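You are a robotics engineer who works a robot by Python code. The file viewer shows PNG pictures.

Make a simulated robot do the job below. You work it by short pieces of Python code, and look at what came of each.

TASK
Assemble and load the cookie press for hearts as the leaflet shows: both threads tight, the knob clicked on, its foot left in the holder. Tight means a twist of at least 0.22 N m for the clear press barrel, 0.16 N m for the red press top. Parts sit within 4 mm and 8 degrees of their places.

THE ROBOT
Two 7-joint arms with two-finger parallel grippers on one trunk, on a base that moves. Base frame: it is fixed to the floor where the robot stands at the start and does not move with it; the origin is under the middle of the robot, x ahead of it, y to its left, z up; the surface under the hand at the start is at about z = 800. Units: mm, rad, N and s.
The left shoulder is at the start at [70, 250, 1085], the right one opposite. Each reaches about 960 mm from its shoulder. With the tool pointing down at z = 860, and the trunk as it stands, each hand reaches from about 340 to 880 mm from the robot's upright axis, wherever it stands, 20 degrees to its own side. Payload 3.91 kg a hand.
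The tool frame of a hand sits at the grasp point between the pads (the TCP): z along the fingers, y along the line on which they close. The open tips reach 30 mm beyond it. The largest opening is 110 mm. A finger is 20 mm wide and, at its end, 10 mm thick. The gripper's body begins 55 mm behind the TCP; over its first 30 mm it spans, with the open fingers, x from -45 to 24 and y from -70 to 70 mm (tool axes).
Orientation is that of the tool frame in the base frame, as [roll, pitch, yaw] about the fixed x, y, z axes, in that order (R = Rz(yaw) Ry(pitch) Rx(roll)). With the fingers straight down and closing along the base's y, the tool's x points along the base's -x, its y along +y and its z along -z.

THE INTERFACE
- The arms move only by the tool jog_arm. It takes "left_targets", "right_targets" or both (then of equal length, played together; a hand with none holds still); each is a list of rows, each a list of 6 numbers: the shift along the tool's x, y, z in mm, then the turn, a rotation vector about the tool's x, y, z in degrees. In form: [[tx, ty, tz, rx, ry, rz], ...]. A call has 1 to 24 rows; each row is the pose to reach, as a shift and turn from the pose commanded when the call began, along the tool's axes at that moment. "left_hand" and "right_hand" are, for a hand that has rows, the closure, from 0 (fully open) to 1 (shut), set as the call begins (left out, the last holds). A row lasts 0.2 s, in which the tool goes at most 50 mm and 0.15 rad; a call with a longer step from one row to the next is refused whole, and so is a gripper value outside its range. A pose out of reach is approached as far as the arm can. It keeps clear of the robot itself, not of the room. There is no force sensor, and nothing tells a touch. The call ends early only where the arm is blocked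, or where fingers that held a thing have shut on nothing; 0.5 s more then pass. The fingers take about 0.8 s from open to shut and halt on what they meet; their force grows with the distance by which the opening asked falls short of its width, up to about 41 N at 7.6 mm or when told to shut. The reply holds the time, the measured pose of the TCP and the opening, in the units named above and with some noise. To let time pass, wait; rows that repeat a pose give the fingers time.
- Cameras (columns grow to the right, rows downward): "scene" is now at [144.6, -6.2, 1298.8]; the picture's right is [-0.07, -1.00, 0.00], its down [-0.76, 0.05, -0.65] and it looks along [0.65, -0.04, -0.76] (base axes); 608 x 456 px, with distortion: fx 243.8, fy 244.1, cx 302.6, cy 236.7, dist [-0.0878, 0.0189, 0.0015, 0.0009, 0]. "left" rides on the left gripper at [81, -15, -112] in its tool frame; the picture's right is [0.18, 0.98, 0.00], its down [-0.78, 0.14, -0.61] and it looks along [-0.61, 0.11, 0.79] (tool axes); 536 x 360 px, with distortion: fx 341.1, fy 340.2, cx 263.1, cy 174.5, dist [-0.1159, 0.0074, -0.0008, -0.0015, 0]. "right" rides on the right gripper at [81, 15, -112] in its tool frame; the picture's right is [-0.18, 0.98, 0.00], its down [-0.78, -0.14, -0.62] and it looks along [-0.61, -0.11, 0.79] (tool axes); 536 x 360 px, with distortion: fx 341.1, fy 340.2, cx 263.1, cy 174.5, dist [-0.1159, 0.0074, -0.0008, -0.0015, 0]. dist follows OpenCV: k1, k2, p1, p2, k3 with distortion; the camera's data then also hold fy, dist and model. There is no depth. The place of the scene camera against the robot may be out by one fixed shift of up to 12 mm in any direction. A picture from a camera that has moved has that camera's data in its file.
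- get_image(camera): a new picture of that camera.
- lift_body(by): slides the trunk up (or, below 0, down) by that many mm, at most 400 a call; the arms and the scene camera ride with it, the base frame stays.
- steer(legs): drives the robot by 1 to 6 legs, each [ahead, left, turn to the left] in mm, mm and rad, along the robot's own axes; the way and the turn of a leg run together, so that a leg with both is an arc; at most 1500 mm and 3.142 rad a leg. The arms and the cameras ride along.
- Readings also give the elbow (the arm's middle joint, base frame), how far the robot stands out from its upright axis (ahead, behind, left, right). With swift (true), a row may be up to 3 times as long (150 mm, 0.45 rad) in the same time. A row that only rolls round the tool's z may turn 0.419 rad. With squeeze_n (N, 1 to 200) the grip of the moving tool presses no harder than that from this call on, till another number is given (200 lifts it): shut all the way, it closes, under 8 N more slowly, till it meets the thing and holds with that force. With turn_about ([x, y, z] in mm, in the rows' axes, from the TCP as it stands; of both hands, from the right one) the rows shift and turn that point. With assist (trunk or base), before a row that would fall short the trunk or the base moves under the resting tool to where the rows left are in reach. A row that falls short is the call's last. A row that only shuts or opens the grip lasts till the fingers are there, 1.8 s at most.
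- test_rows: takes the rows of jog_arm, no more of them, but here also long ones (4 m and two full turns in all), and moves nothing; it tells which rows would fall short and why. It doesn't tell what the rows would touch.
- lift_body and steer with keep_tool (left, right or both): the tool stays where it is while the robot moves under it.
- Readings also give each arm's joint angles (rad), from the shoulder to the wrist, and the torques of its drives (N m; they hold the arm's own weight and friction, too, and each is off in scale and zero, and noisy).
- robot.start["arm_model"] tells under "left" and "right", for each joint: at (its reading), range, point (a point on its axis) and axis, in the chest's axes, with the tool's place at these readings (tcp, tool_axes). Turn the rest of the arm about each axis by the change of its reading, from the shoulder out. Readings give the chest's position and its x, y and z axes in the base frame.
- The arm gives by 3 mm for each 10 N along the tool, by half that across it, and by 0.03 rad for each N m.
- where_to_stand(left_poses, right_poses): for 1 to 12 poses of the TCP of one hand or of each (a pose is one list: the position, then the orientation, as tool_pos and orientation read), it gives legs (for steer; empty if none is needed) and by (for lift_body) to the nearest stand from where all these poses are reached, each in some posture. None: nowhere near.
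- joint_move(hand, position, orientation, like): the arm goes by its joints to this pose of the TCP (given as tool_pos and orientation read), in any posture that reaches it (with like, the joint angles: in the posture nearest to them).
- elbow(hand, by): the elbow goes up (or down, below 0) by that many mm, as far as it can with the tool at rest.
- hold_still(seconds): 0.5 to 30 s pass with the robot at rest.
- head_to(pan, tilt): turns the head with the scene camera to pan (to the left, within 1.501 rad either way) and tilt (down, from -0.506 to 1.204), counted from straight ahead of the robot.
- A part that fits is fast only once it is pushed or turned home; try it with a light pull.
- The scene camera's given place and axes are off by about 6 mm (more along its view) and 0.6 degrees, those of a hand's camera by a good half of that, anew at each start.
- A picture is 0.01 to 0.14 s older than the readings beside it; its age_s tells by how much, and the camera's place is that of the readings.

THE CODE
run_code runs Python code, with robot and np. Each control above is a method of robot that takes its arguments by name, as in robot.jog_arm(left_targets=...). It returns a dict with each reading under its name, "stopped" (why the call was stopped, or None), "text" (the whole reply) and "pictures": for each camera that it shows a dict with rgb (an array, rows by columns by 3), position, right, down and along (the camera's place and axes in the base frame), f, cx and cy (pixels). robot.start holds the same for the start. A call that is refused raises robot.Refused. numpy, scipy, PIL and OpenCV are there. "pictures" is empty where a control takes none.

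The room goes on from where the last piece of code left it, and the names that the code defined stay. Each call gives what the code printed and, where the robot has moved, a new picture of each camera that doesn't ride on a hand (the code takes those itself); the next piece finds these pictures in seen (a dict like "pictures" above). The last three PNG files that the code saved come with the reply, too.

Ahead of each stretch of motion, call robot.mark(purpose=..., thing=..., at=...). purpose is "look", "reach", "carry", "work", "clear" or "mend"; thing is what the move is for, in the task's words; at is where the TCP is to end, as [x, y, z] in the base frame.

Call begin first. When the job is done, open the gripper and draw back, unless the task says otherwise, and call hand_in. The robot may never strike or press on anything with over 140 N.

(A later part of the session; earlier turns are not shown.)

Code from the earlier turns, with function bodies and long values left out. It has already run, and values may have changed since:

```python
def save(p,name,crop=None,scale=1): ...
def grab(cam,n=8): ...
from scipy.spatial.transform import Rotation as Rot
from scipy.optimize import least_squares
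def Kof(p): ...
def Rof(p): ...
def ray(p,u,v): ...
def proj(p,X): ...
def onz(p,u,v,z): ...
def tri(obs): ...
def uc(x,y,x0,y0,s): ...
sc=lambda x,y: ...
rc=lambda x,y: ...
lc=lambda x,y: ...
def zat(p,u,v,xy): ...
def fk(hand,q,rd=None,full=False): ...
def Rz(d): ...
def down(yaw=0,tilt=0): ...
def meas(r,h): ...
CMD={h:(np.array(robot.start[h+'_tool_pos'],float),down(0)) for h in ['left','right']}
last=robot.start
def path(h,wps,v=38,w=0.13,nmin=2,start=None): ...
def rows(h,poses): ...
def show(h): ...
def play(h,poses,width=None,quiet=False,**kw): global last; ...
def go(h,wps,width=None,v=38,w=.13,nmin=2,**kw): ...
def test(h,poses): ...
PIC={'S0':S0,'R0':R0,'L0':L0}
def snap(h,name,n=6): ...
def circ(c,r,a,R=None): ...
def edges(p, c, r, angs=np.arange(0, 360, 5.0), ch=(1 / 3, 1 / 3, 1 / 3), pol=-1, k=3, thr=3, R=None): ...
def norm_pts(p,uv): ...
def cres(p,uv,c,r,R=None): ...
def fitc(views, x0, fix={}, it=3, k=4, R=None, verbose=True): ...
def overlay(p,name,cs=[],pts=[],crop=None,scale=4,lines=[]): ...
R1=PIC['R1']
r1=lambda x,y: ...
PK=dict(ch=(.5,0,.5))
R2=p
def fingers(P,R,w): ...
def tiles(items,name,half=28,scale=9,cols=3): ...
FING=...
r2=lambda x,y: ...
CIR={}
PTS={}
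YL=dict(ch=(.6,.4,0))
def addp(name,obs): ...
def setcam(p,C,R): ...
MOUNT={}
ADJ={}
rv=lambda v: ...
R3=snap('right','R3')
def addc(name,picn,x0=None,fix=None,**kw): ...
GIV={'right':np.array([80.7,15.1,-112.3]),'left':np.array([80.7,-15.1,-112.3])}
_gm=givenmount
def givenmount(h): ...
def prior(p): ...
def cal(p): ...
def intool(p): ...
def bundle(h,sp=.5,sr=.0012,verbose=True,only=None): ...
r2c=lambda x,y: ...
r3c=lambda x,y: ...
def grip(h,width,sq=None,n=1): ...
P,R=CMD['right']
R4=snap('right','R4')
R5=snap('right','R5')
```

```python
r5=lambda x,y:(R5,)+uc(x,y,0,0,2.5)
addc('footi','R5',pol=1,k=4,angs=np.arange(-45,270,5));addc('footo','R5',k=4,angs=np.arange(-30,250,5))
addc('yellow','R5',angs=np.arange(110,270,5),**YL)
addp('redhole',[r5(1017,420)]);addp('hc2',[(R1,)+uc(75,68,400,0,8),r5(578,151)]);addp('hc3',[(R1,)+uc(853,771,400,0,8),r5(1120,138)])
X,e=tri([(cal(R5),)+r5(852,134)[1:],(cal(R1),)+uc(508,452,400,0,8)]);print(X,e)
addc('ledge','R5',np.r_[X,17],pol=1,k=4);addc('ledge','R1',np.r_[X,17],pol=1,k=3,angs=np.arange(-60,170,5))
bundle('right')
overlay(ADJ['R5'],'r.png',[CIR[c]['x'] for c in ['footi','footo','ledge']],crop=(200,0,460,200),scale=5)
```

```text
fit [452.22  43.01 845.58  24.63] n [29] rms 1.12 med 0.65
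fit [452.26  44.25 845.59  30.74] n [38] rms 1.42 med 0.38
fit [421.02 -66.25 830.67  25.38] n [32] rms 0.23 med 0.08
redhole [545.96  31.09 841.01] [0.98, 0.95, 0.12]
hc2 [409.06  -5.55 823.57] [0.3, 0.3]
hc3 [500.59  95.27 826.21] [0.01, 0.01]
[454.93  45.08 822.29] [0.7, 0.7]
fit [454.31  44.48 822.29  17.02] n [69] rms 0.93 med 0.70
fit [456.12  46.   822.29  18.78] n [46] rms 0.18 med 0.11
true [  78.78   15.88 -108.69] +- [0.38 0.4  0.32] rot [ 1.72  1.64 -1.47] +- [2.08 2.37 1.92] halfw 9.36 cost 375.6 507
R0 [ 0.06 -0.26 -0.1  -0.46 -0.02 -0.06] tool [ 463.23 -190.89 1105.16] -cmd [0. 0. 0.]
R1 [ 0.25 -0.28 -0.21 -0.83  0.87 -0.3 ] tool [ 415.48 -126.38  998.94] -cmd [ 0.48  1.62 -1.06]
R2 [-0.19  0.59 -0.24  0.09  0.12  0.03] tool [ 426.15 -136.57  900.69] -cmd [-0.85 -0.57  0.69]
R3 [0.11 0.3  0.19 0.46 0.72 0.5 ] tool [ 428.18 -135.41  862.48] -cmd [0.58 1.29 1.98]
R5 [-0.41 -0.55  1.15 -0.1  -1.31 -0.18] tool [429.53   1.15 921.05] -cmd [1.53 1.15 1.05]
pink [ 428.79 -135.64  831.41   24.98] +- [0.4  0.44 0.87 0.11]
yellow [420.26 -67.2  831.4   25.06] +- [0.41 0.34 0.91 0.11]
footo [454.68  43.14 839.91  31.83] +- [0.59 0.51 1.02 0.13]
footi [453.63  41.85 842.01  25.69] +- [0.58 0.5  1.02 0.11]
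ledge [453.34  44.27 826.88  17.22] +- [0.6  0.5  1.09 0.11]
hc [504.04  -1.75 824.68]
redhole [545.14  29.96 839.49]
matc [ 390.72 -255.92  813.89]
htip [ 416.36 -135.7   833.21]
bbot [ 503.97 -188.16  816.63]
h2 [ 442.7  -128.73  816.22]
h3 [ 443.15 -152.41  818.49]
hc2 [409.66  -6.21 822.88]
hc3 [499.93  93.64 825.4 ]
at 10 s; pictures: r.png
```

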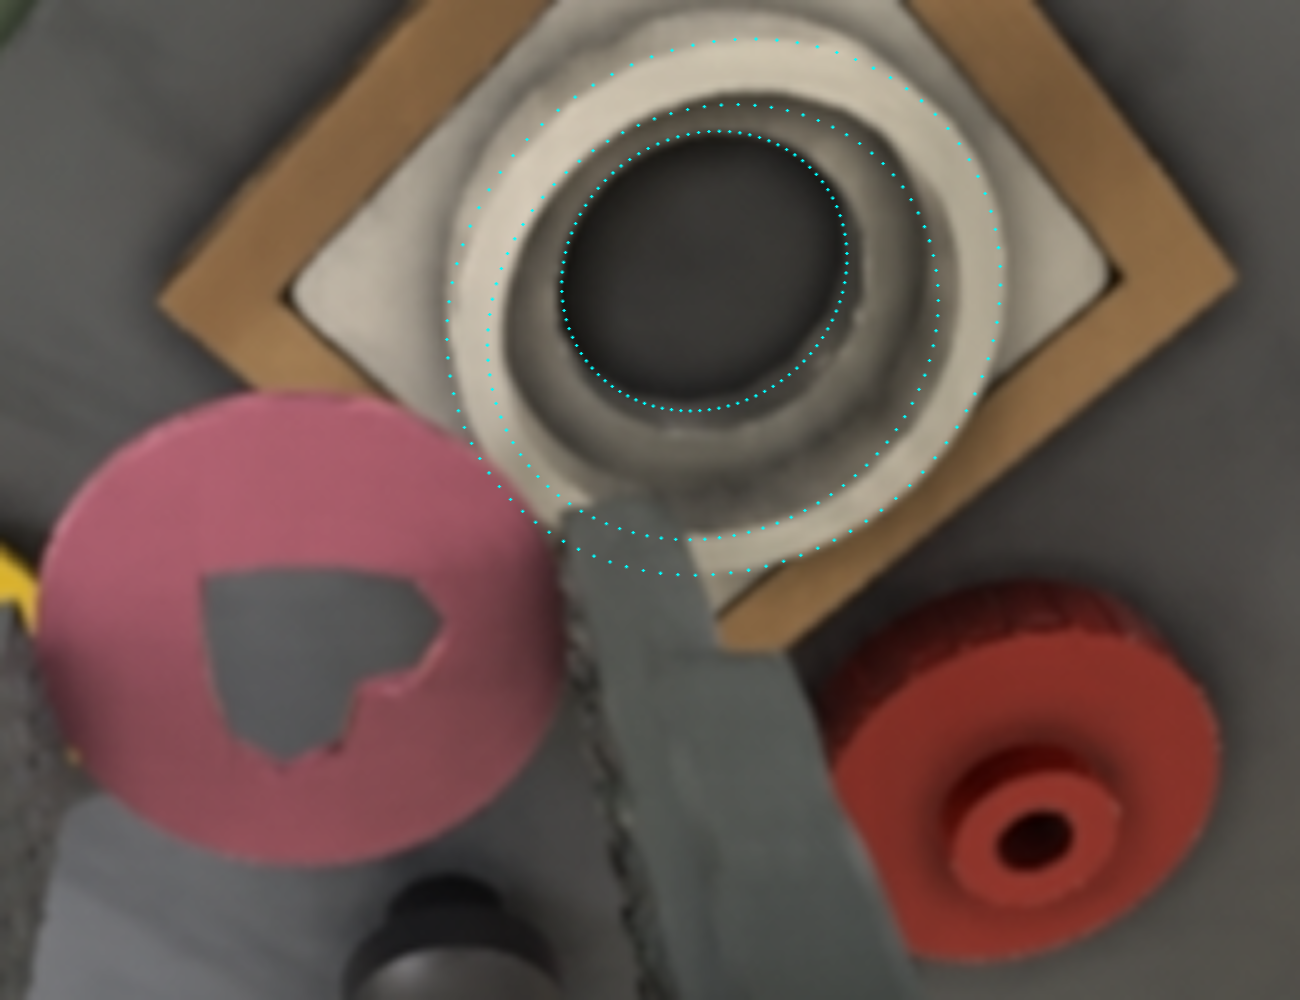

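```python
def seed(p,uvs,z,r=None):
    p=cal(p) if p['cam'] in MOUNT else p
    pts=np.array([onz(p,u,v,z)[:2] for u,v in uvs]);c0=pts.mean(0)
    s=least_squares(lambda c:np.linalg.norm(pts-c[:2],axis=1)-(r or c[2]),np.r_[c0,np.linalg.norm(pts-c0,axis=1).mean()]);return np.array([s.x[0],s.x[1],z,r or s.x[2]])
U=lambda L,x0,y0,s:[uc(x,y,x0,y0,s) for x,y in L]
addc('footi','R5',seed(R5,U([(502,330),(750,92),(960,290),(720,535)],200,0,5),839),pol=1,k=2,angs=np.arange(-25,290,5))
addc('footo','R5',seed(R5,U([(450,330),(750,38),(1003,280),(720,575)],200,0,5),839),k=2,angs=np.arange(-25,250,5))
addc('ledge','R5',seed(R5,U([(558,290),(730,135),(864,260),(700,428)],200,0,5),822),pol=1,k=2)
for k in ['h2','h3']: PTS.pop(k)
bundle('right')
overlay(ADJ['R5'],'r.png',[CIR[c]['x'] for c in ['footi','footo','ledge']],crop=(200,0,460,200),scale=5)
```

```text
fit [455.21  44.49 839.    26.18] n [59] rms 0.47 med 0.13
fit [455.18  44.4  839.    31.66] n [54] rms 0.52 med 0.14
fit [456.81  44.17 822.    18.9 ] n [71] rms 0.29 med 0.13
true [  78.84   16.01 -108.53] +- [0.38 0.39 0.36] rot [ 0.66  0.55 -0.86] +- [1.96 2.24 1.96] halfw 9.36 cost 112.8 517
R0 [-0.07 -0.42 -0.23 -0.35  0.07 -0.01] tool [ 463.1  -191.05 1105.03] -cmd [0. 0. 0.]
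R1 [-0.05 -0.5  -0.   -0.21  0.03 -0.39] tool [ 415.19 -126.6   999.15] -cmd [ 0.19  1.4  -0.85]
R2 [-0.33  0.65 -0.21  0.13  0.1   0.01] tool [ 426.01 -136.51  900.72] -cmd [-0.99 -0.51  0.72]
R3 [0.01 0.37 0.32 0.14 0.22 0.21] tool [ 428.07 -135.35  862.62] -cmd [0.47 1.35 2.12]
R5 [-0.49 -1.11  0.4  -0.15  0.03  0.37] tool [429.45   0.58 920.3 ] -cmd [1.45 0.58 0.3 ]
pink [ 428.84 -135.36  831.61   24.96] +- [0.42 0.45 0.92 0.11]
yellow [420.34 -66.95 831.6   25.07] +- [0.43 0.37 0.98 0.12]
footo [454.65  43.43 840.13  31.64] +- [0.62 0.61 1.06 0.14]
footi [454.76  43.55 839.97  26.09] +- [0.62 0.61 1.05 0.12]
ledge [454.68  43.59 827.25  18.45] +- [0.62 0.61 1.11 0.09]
hc [504.26  -1.49 824.89]
redhole [545.01  29.95 839.56]
matc [ 390.58 -255.81  813.9 ]
htip [ 416.43 -135.53  833.2 ]
bbot [ 504.02 -188.09  816.68]
hc2 [409.59  -6.12 823.12]
hc3 [499.75  93.39 825.56]
at 10 s; pictures: r.png
```

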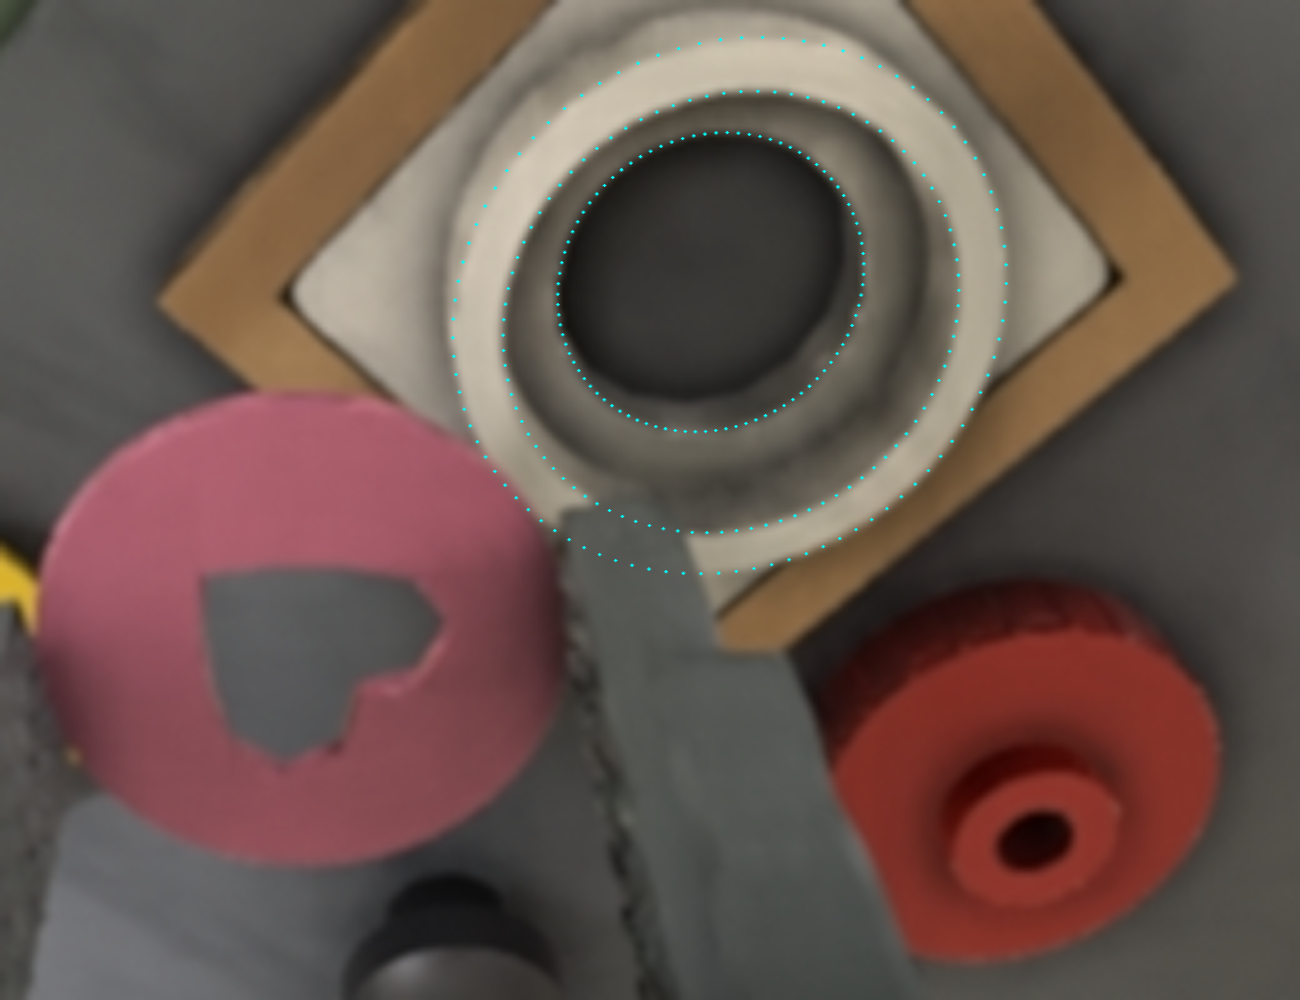

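```python
r=go('right',[([450,37,897],None),([453.8,42.9,875.5],None)],v=25)
R6=snap('right','R6');save(R6,'r.png',(160,40,360,190),7)
x,E=fitc([(intool(R6),dict(angs=np.arange(-60,61,3)))],[0,0,36,31.64],{3:31.64},k=5)
x2,E2=fitc([(intool(R6),dict(ch=(1,-1,0)))],[0,0,28,24.96],{3:24.96},k=4)
overlay(intool(R6),'r2.png',[x,x2],E+E2,crop=(160,40,360,190),scale=7)
```

```text
right t 11.0 cmd [453.8  42.9 875.5] meas [453.   43.3 877. ] dP [-0.8  0.4  1.5] dR(mrad,base) [-5.16  2.39  1.27] w 49.3 stop None
   q [1.581, 0.241, -1.611, 1.902, -1.576, 1.536, -0.873] tau [22.35, -0.14, 9.92, 1.4, -0.06, -0.5, -0.3] chest z 1079.7
R6 cam in meas tool [  79.65   14.91 -112.16] in cmd tool [  80.66   15.3  -113.5 ]
fit [-5.27 -1.37 63.85 31.64] n [38] rms 0.81 med 0.49
fit [ 0.22  0.11 28.43 24.96] n [72] rms 0.60 med 0.34
at 11 s; pictures: scene, r.png, r2.png
```

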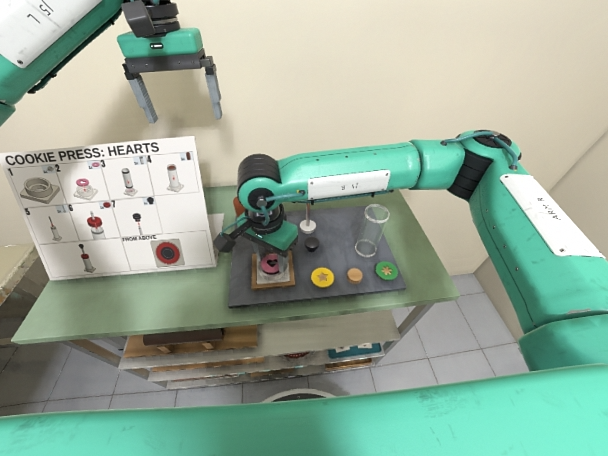

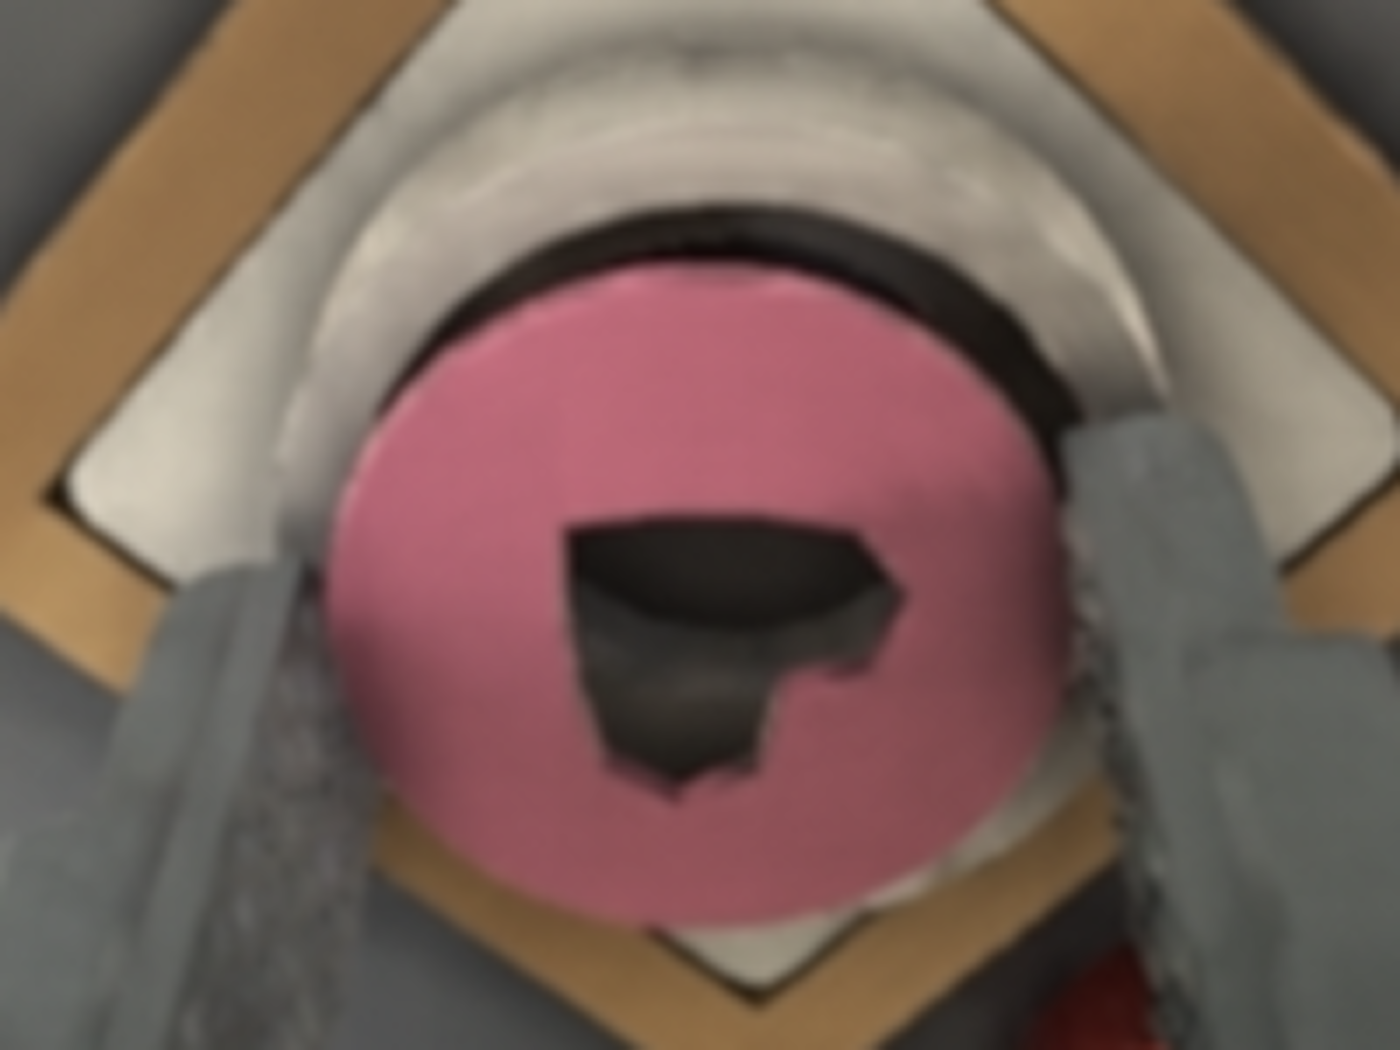

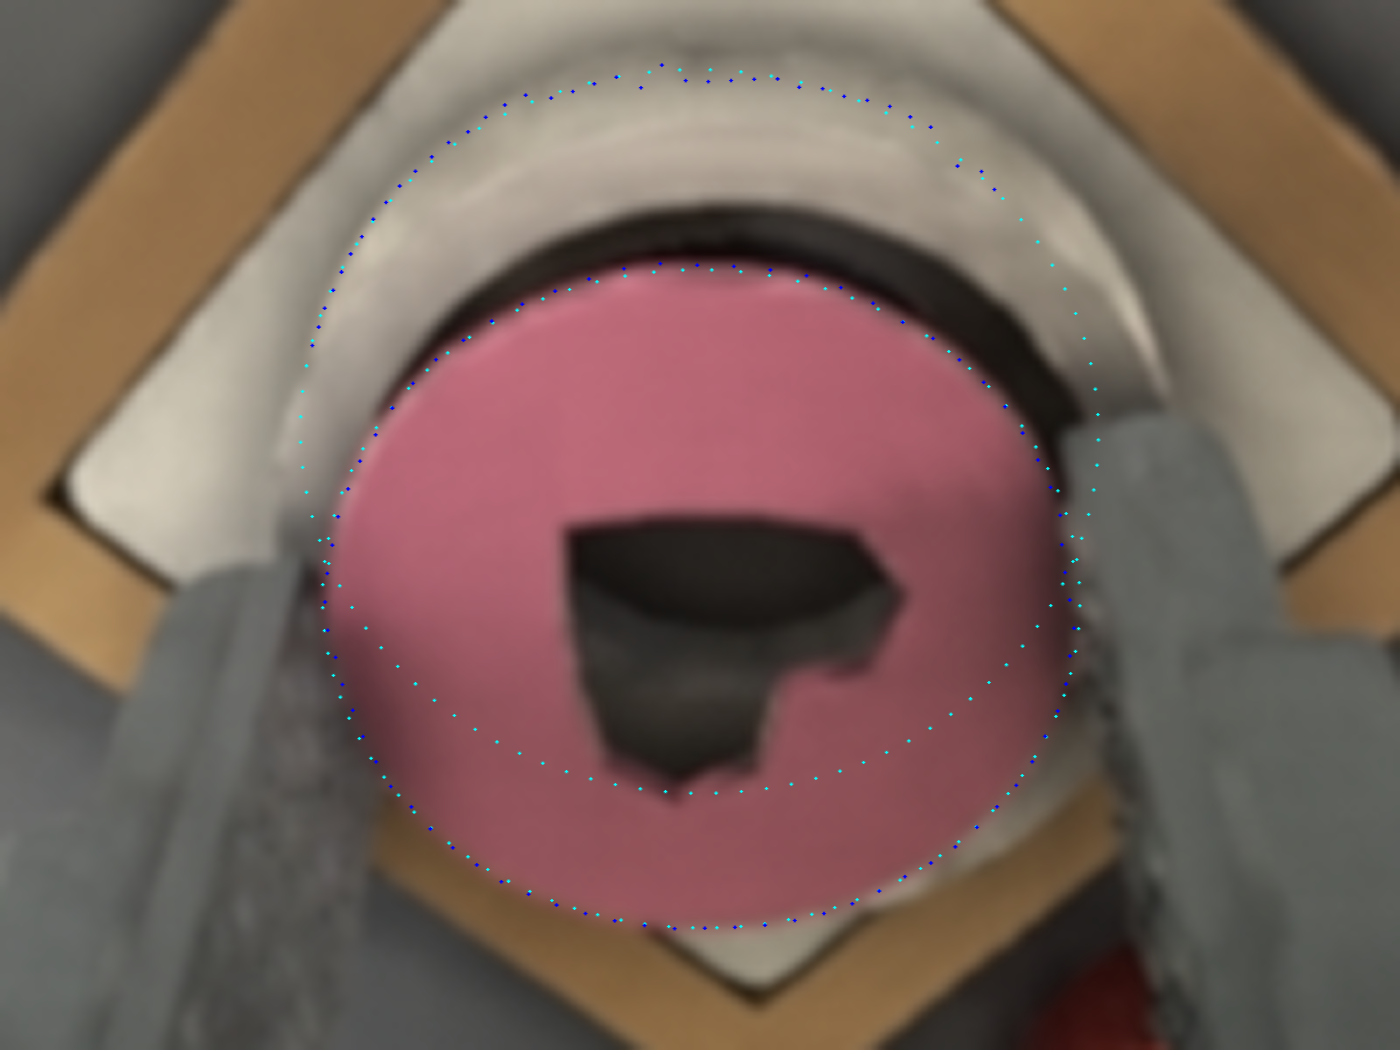

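```python
x,E=fitc([(intool(R6),dict(angs=np.arange(-50,66,3),pol=1))],[0,0,36.8,26.09],{3:26.09,2:36.8},k=5)
addc('footi','R6',pol=1,k=4,angs=np.arange(80,196,3),fix={2:840,3:26.09})
r6c=lambda x,y:(R6,)+uc(x,y,160,40,7);r5c=lambda x,y:(R5,)+uc(x,y,200,0,5)
addp('hi1',[r6c(40,497),r5c(277,297),(R1,)+uc(180,153,400,0,8)]);addp('hi2',[r6c(760,1008),(R1,)+uc(160,808,400,0,8)])
bundle('right',verbose=False)
P,R=ADJ['R6']['tool'];print(R.T@(CIR['footi']['x'][:3]-P), P+R@np.array([.2,-.05,28.3]))
```

```text
fit [-0.15  1.96 36.8  26.09] n [39] rms 0.18 med 0.09
fit [454.66  44.31 840.    26.09] n [39] rms 0.17 med 0.09
hi1 [418.52   5.26 826.  ] [0.67, 0.97, 0.55]
hi2 [493.3    7.99 826.16] [0.14, 0.14]
true [  79.14   15.9  -108.96] +- [0.37 0.37 0.35] rot [ 0.54  0.35 -0.48] +- [1.88 2.18 1.77] halfw 9.38 cost 116.3 559
R5 [-0.36 -0.89  0.32 -0.15  0.03  0.3 ] tool [429.56   0.8  920.22] -cmd [1.56 0.8  0.22]
R6 [ 0.17 -0.34  0.31 -0.06 -0.01 -0.05] tool [453.61  42.61 877.25] -cmd [-0.19 -0.29  1.75]
pink [ 428.74 -135.36  831.79   24.99] +- [0.37 0.44 0.77 0.09]
yellow [420.29 -66.86 831.64  25.12] +- [0.33 0.34 0.69 0.09]
footo [454.7   43.71 840.16  31.7 ] +- [0.45 0.38 0.77 0.1 ]
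footi [454.79  43.82 840.01  26.14] +- [0.44 0.37 0.75 0.08]
ledge [454.72  43.87 827.22  18.47] +- [0.45 0.39 0.81 0.07]
[-0.23  1.85 37.24] [453.37  42.54 848.95]
at 11 s; pictures: none, as the robot has not moved
```

```python
P,R=CMD['right']
play('right',[(P+R@np.array([-.5,1.9,4.5]),R),(P+R@np.array([-.5,1.95,7.2]),R)])
R7=snap('right','R7');save(R7,'r.png',(160,40,360,190),7)
x,E=fitc([(intool(R7),dict(angs=np.arange(-50,66,3),pol=1,ch=(0,1,0)))],[0,0,30,26.14],{3:26.14,2:30.2},k=3)
x2,E2=fitc([(intool(R7),dict(ch=(1,-1,0)))],[0,0,28,24.96],{3:24.96},k=4)
```

```text
right t 11.8 cmd [455.33  44.21 868.3 ] meas [455.4  44.1 869.9] dP [ 0.07 -0.11  1.6 ] dR(mrad,base) [-1.88  0.09  1.27] w 49.3 stop None
   q [1.573, 0.239, -1.618, 1.897, -1.588, 1.527, -0.874] tau [20.3, -0.07, 8.08, 1.23, -0.07, -0.19, -0.28] chest z 1079.8
R7 cam in meas tool [  80.51   15.72 -112.81] in cmd tool [  80.53   15.75 -114.3 ]
fit [ 0.87  0.37 30.2  26.14] n [39] rms 0.18 med 0.14
fit [ 0.25 -0.   28.24 24.96] n [72] rms 0.48 med 0.22
at 12 s; pictures: scene, r.png
```

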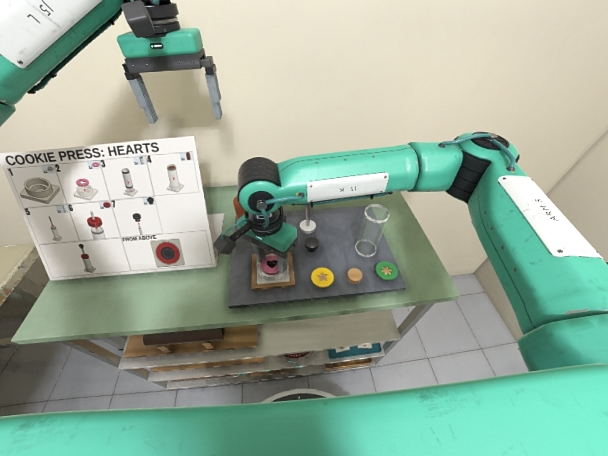

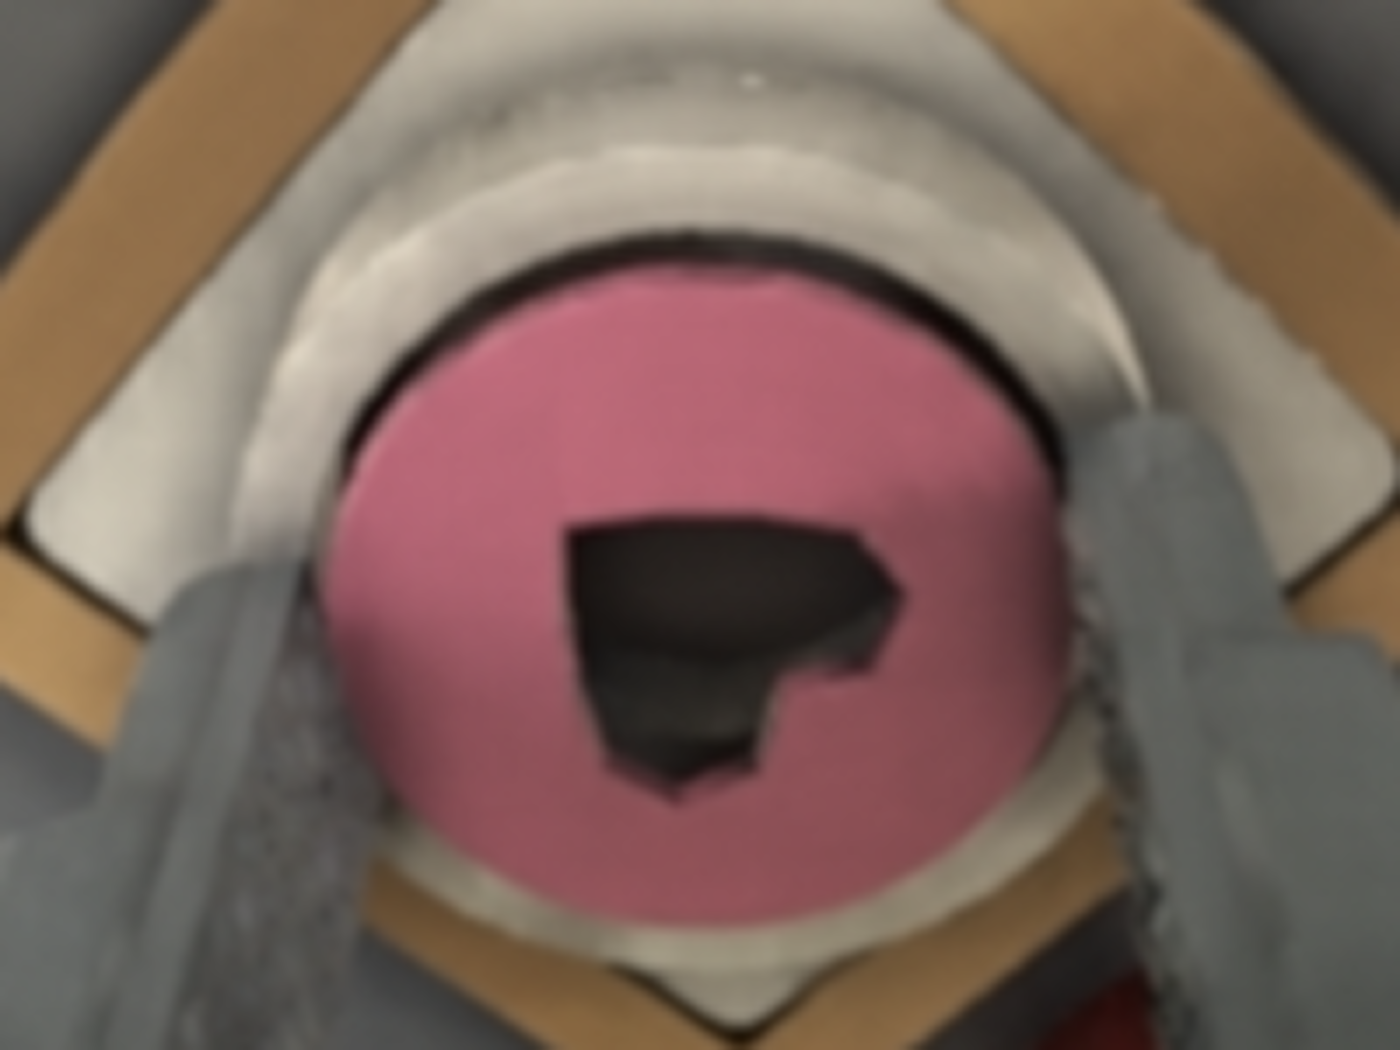

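```python
robot.mark(purpose='clear',thing='pink heart disc',at=[455,44,869])
r=grip('right',58)
R8=snap('right','R8');save(R8,'r.png',(160,40,360,190),7)
x2,E2=fitc([(intool(R8),dict(ch=(1,-1,0),angs=np.arange(90,280,5)))],[0,0,41,24.96],{3:24.96},k=4)
```

```text
right t 12.4 cmd [455.33  44.21 868.3 ] meas [455.4  44.1 869.9] dP [ 0.07 -0.11  1.6 ] dR(mrad,base) [-0.66 -1.98  0.27] w 57.7 stop None
   q [1.571, 0.241, -1.616, 1.897, -1.59, 1.527, -0.876] tau [21.03, -1.06, 7.88, 1.07, 0.14, -0.25, -0.26] chest z 1079.7
R8 cam in meas tool [  80.3    15.73 -112.95] in cmd tool [  80.41   15.59 -114.4 ]
fit [ 1.52  0.58 40.09 24.96] n [27] rms 0.60 med 0.12
at 12 s; pictures: scene, r.png
```

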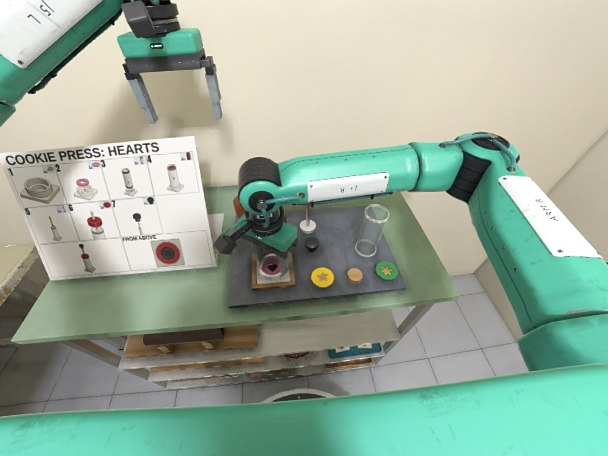

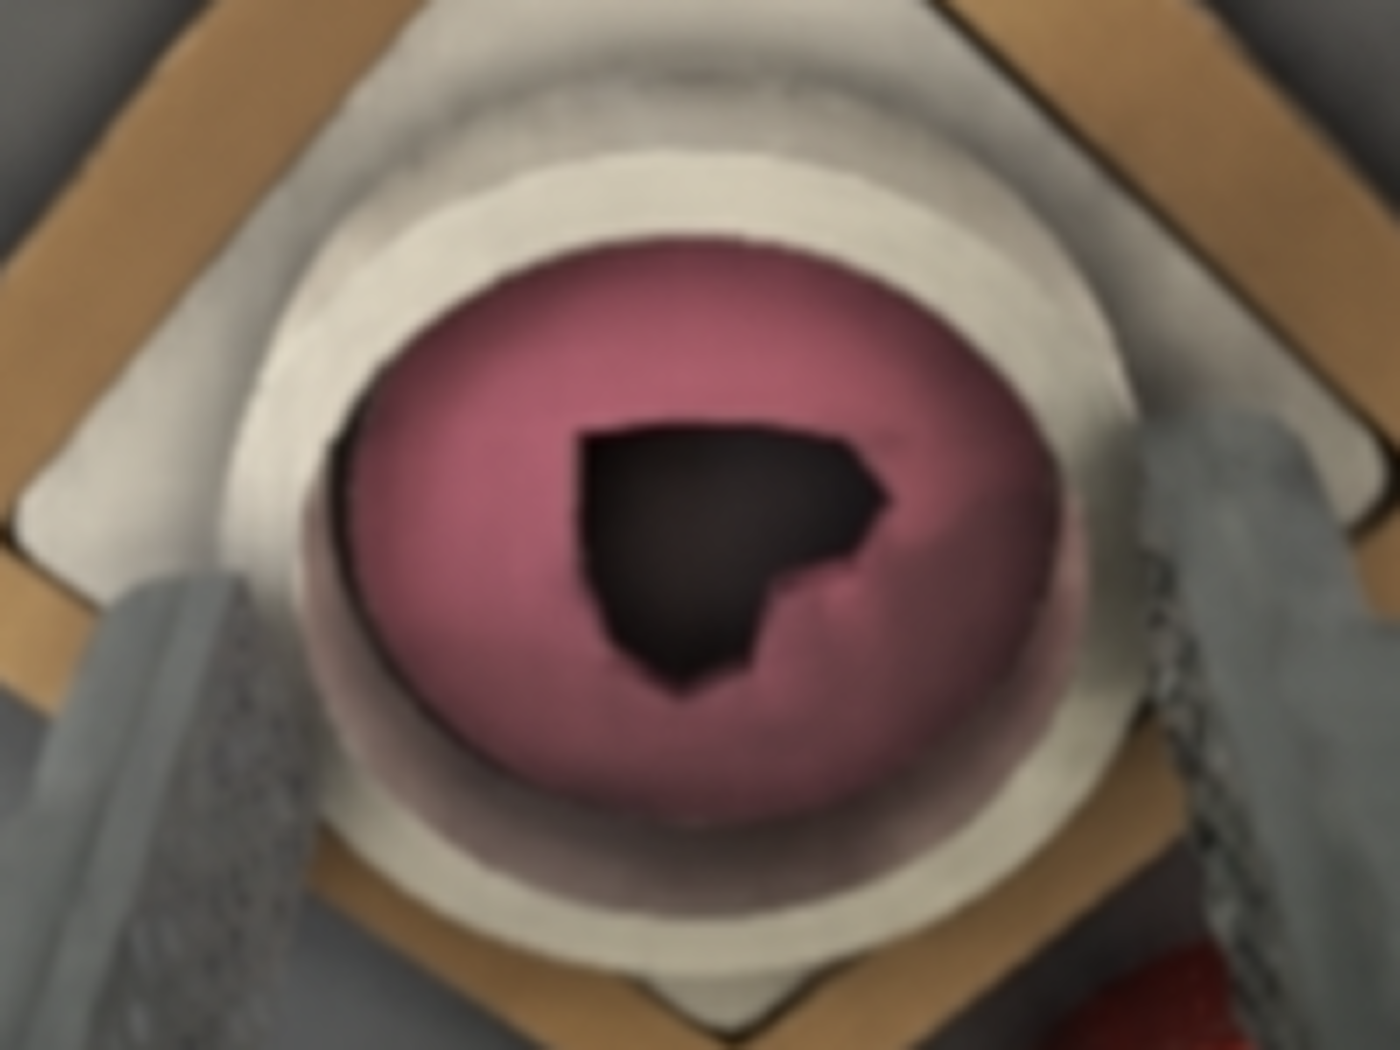

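```python
x,E=fitc([(cal(R8),dict(pol=1,ch=(0,1,0)))],[455,44,840,26.14],{3:26.14},k=3)
print(fitc([(intool(R8),dict(pol=1,ch=(0,1,0)))],[0,0,30,26.14],{3:26.14},k=3)[0])
robot.mark(purpose='reach',thing='clear press barrel',at=[504,-188,928])
r=go('right',[([456,40,905],None),([478,-90,985],down(-17)),([502,-188,985],down(0))],width=76,squeeze_n=200)
R9=snap('right','R9');save(R9,'r.png',None,2.5);save(R9,'r2.png',(170,0,370,170),7)
```

```text
fit [455.02  44.1  839.52  26.14] n [66] rms 0.65 med 0.16
fit [ 0.48 -0.57 30.73 26.14] n [66] rms 0.65 med 0.15
[ 0.48 -0.57 30.73 26.14]
right t 15.2 cmd [ 502. -188.  985.] meas [ 501.3 -188.   985.7] dP [-0.7 -0.   0.7] dR(mrad,base) [2.59 2.   0.59] w 75.8 stop None
   q [1.67, 0.806, -1.414, 2.025, -1.408, 1.742, -1.904] tau [20.4, -1.72, 9.41, -0.72, 0.02, -0.32, -0.22] chest z 1079.9
R9 cam in meas tool [  81.22   15.04 -113.  ] in cmd tool [  81.7   14.7 -113.9]
at 15 s; pictures: scene, r.png, r2.png
```

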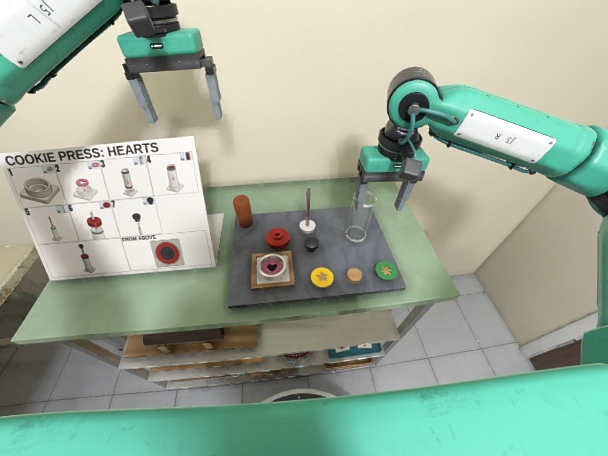

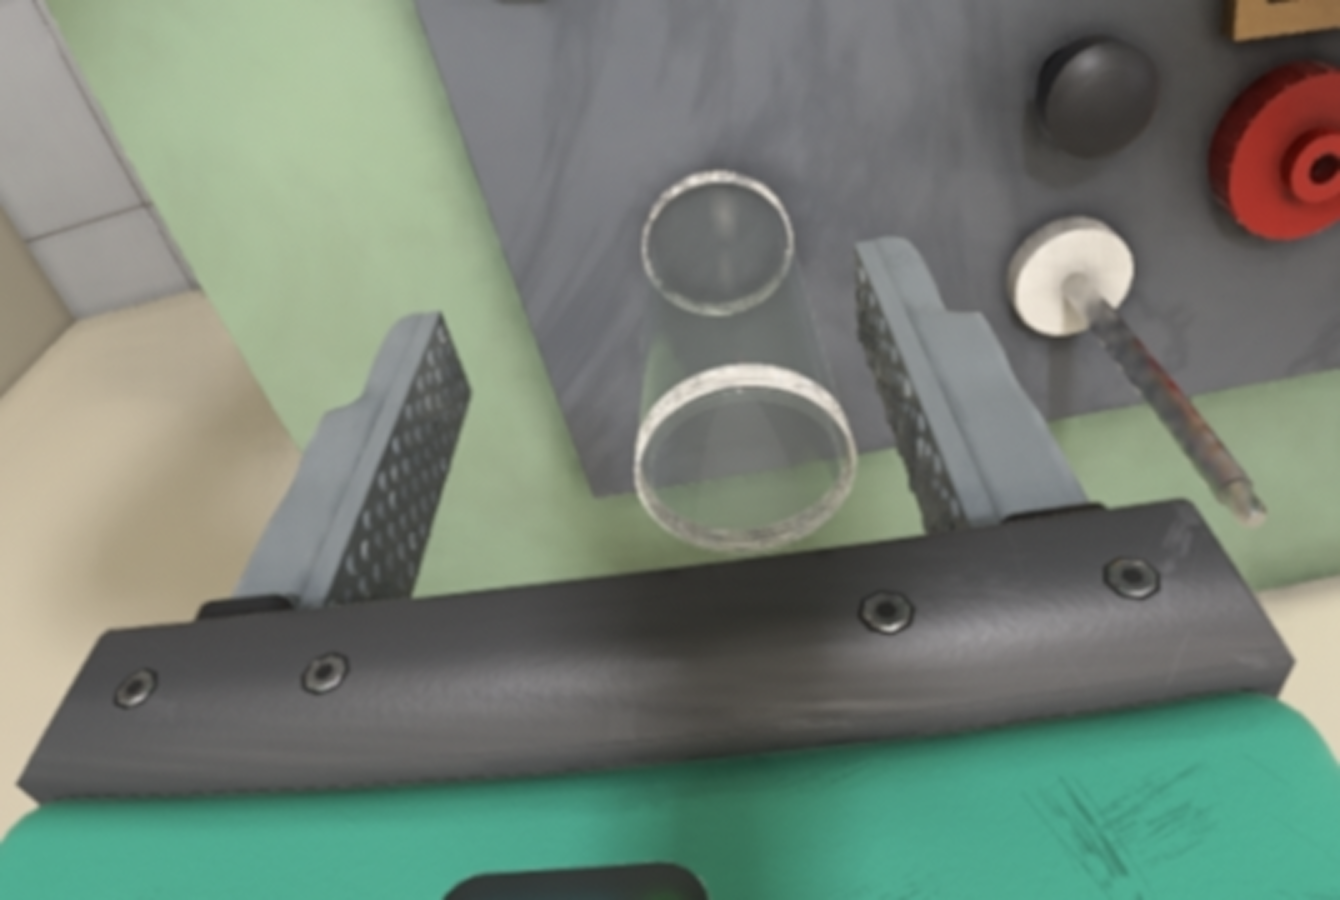

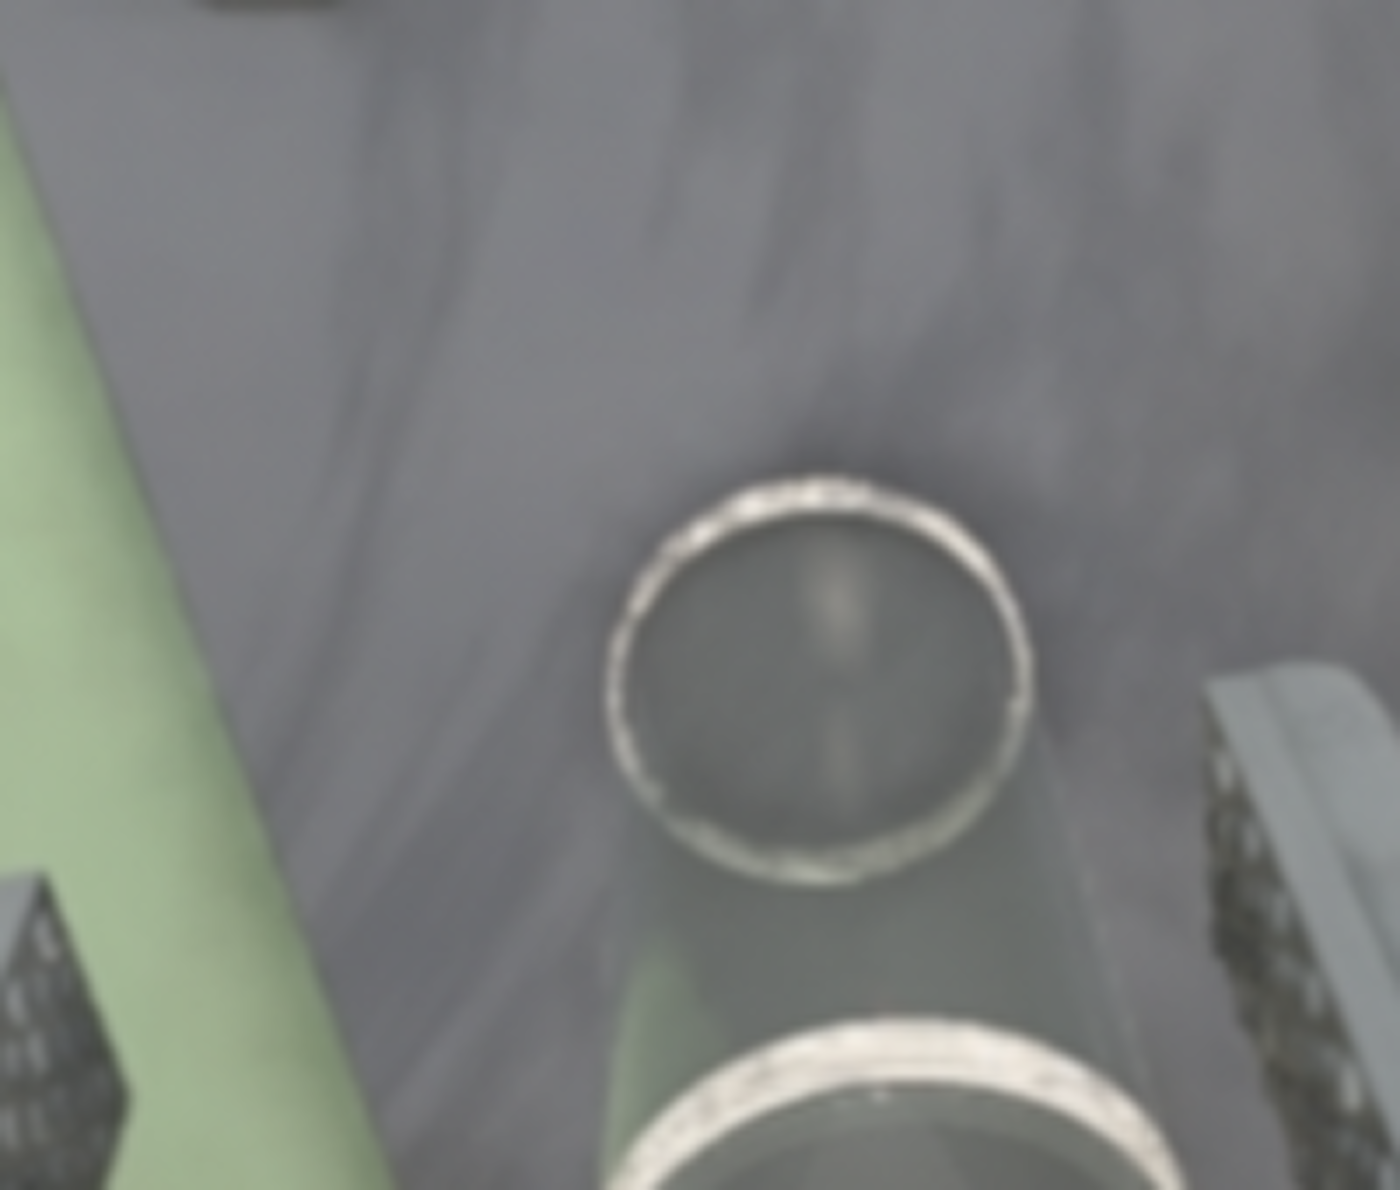

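```python
r9=lambda x,y:(R9,)+uc(x,y,0,0,2.5)
A9=cal(R9)
b=onz(A9,*uc(820,681,170,0,7),816.5);print('bottom',b,'top',zat(A9,*uc(746,459,0,0,2.5),b[:2]))
S1=grab('scene');print(onz(S1,356,234,818))
ps=path('right',[([456,40,905],None),([478,-90,985],down(-17)),([502,-188,985],down(0))],start=(np.array([455.3,44.2,868.3]),down(-35)))
print(np.array([p for p,_ in ps]))
print(last['text'])
save(S1,'s1.png',(220,180,420,320),6);save(R9,'r2.png',(220,50,380,230),7)
```

```text
bottom [ 553.18 -174.45  816.5 ] top [ 553.18 -174.48  937.24]
[ 552.34 -173.16  818.  ]
[[ 455.46   43.25  885.26]
 [ 456.62   36.15  915.05]
 [ 460.45   11.7   943.22]
 [ 466.48  -25.64  967.12]
 [ 473.61  -66.85  982.15]
 [ 480.93 -103.98  985.  ]
 [ 489.72 -141.18  985.  ]
 [ 498.28 -174.14  985.  ]
 [ 502.   -188.    985.  ]]
clock: 15.2
left_tool_pos: [594.9, 180.2, 1147.2]
left_orientation: [-3.14, -0.002, -3.14]
left_width: 109.7
left_joint angles: [1.833, 0.581, -1.265, 1.524, -1.354, 2.019, -2.117]
left_joint torques: [25.41, 0.13, 8.72, -1.83, 0.01, -0.03, -0.07]
left_elbow: [403.0, 455.4, 1171.8]
right_tool_pos: [501.3, -188.0, 985.7]
right_orientation: [3.139, -0.002, -3.141]
right_width: 75.8
right_joint angles: [1.67, 0.806, -1.414, 2.025, -1.408, 1.742, -1.904]
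right_joint torques: [20.4, -1.72, 9.41, -0.72, 0.02, -0.32, -0.22]
right_elbow: [358.0, -525.2, 1109.1]
right joints allow a turn about the tool's z of: [4.887, -1.047]
trunk travel left (down, up): [-514.0, 426.0]
robot x, y, heading: [0.1, 1.3, 0.001]
stands out: [651.0, 290.0, 536.0, 599.0]
chest position: [4.1, -0.8, 1079.9]
chest axes: [[1.0, -0.0001, -0.0041], [0.0001, 1.0, 0.0002], [0.0041, -0.0002, 1.0]]
head pan, tilt: [-0.066, 0.857]
at 15 s; pictures: s1.png, r2.png
```

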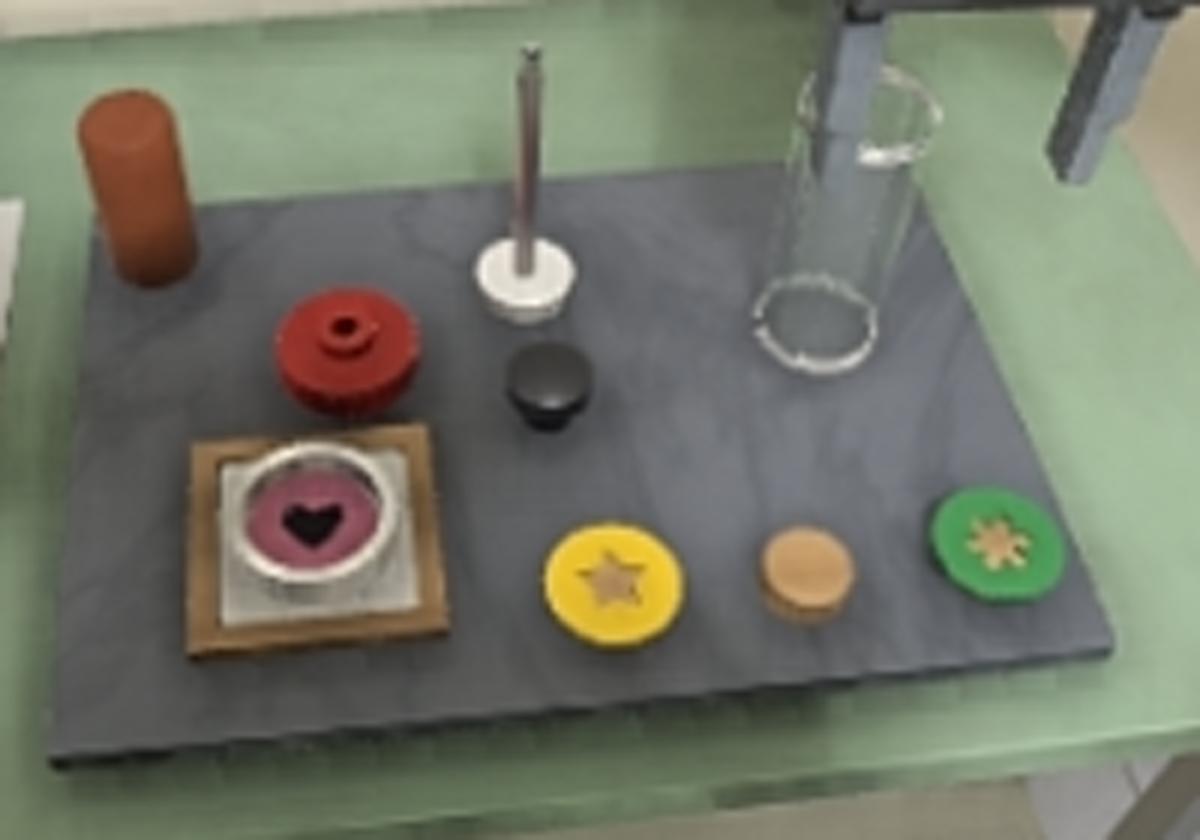

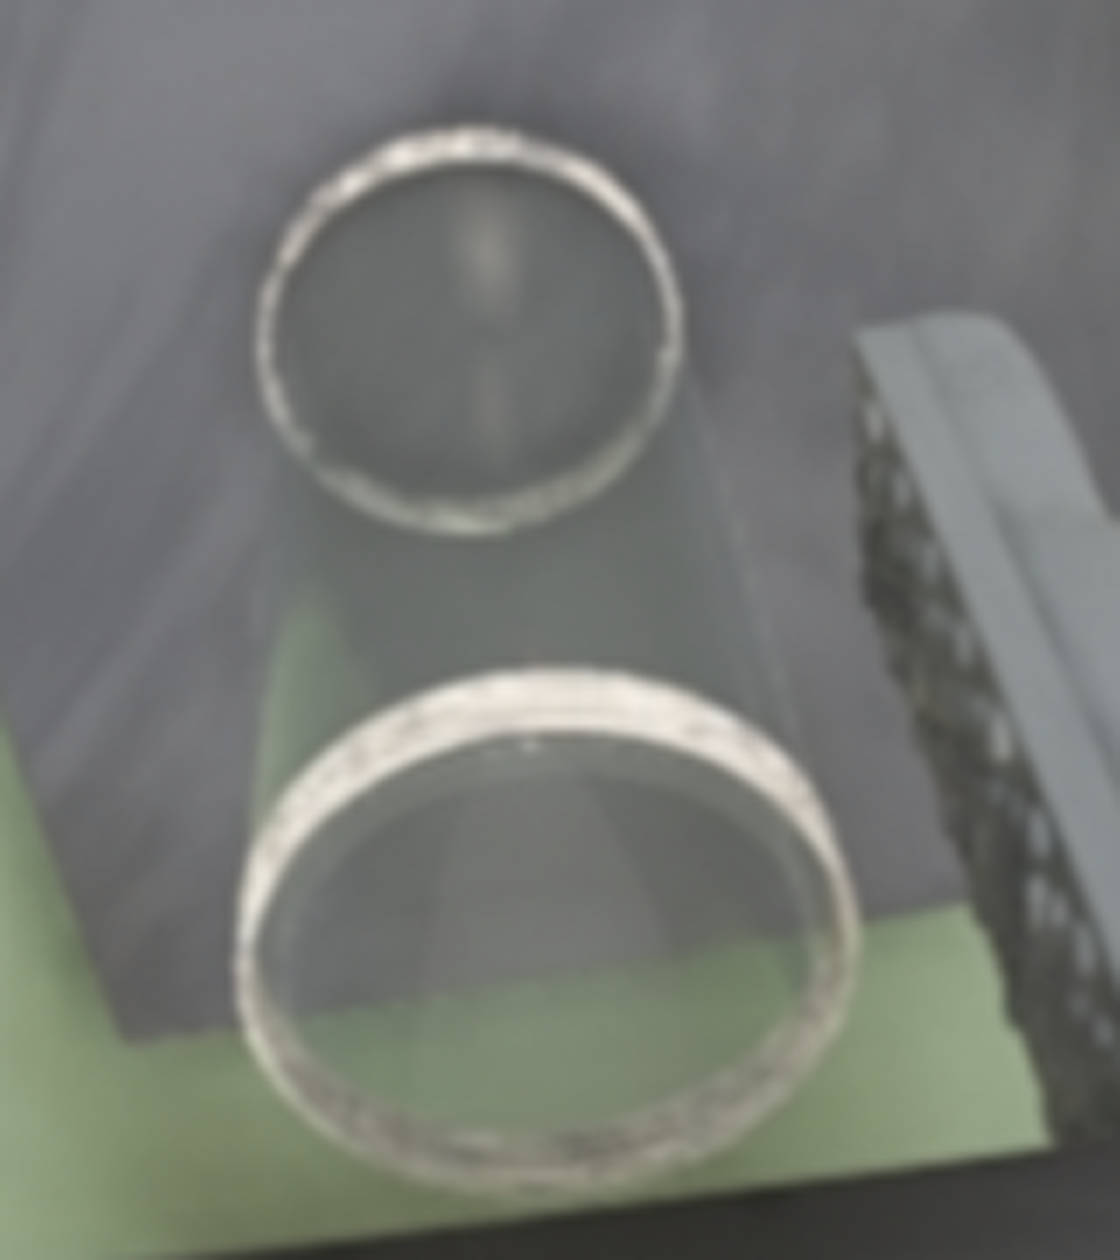

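```python
robot.mark(purpose='reach',thing='clear press barrel',at=[553,-174.5,935])
r=go('right',[([553.3,-174.5,980],None)],v=30)
R10=snap('right','R10');save(R10,'r.png',None,2.5);save(R10,'r2.png',(180,10,350,170),7)
```

```text
right t 16.4 cmd [ 553.3 -174.5  980. ] meas [ 553.5 -174.5  981.3] dP [0.2 0.  1.3] dR(mrad,base) [2.59 2.   0.59] w 75.8 stop None
   q [1.667, 0.721, -1.443, 1.857, -1.447, 1.731, -1.991] tau [22.25, -0.93, 9.81, 0.18, -0.15, -0.36, -0.22] chest z 1079.9
R10 cam in meas tool [  80.92   14.64 -111.9 ] in cmd tool [  80.5   14.3 -113.4]
at 16 s; pictures: scene, r.png, r2.png
```

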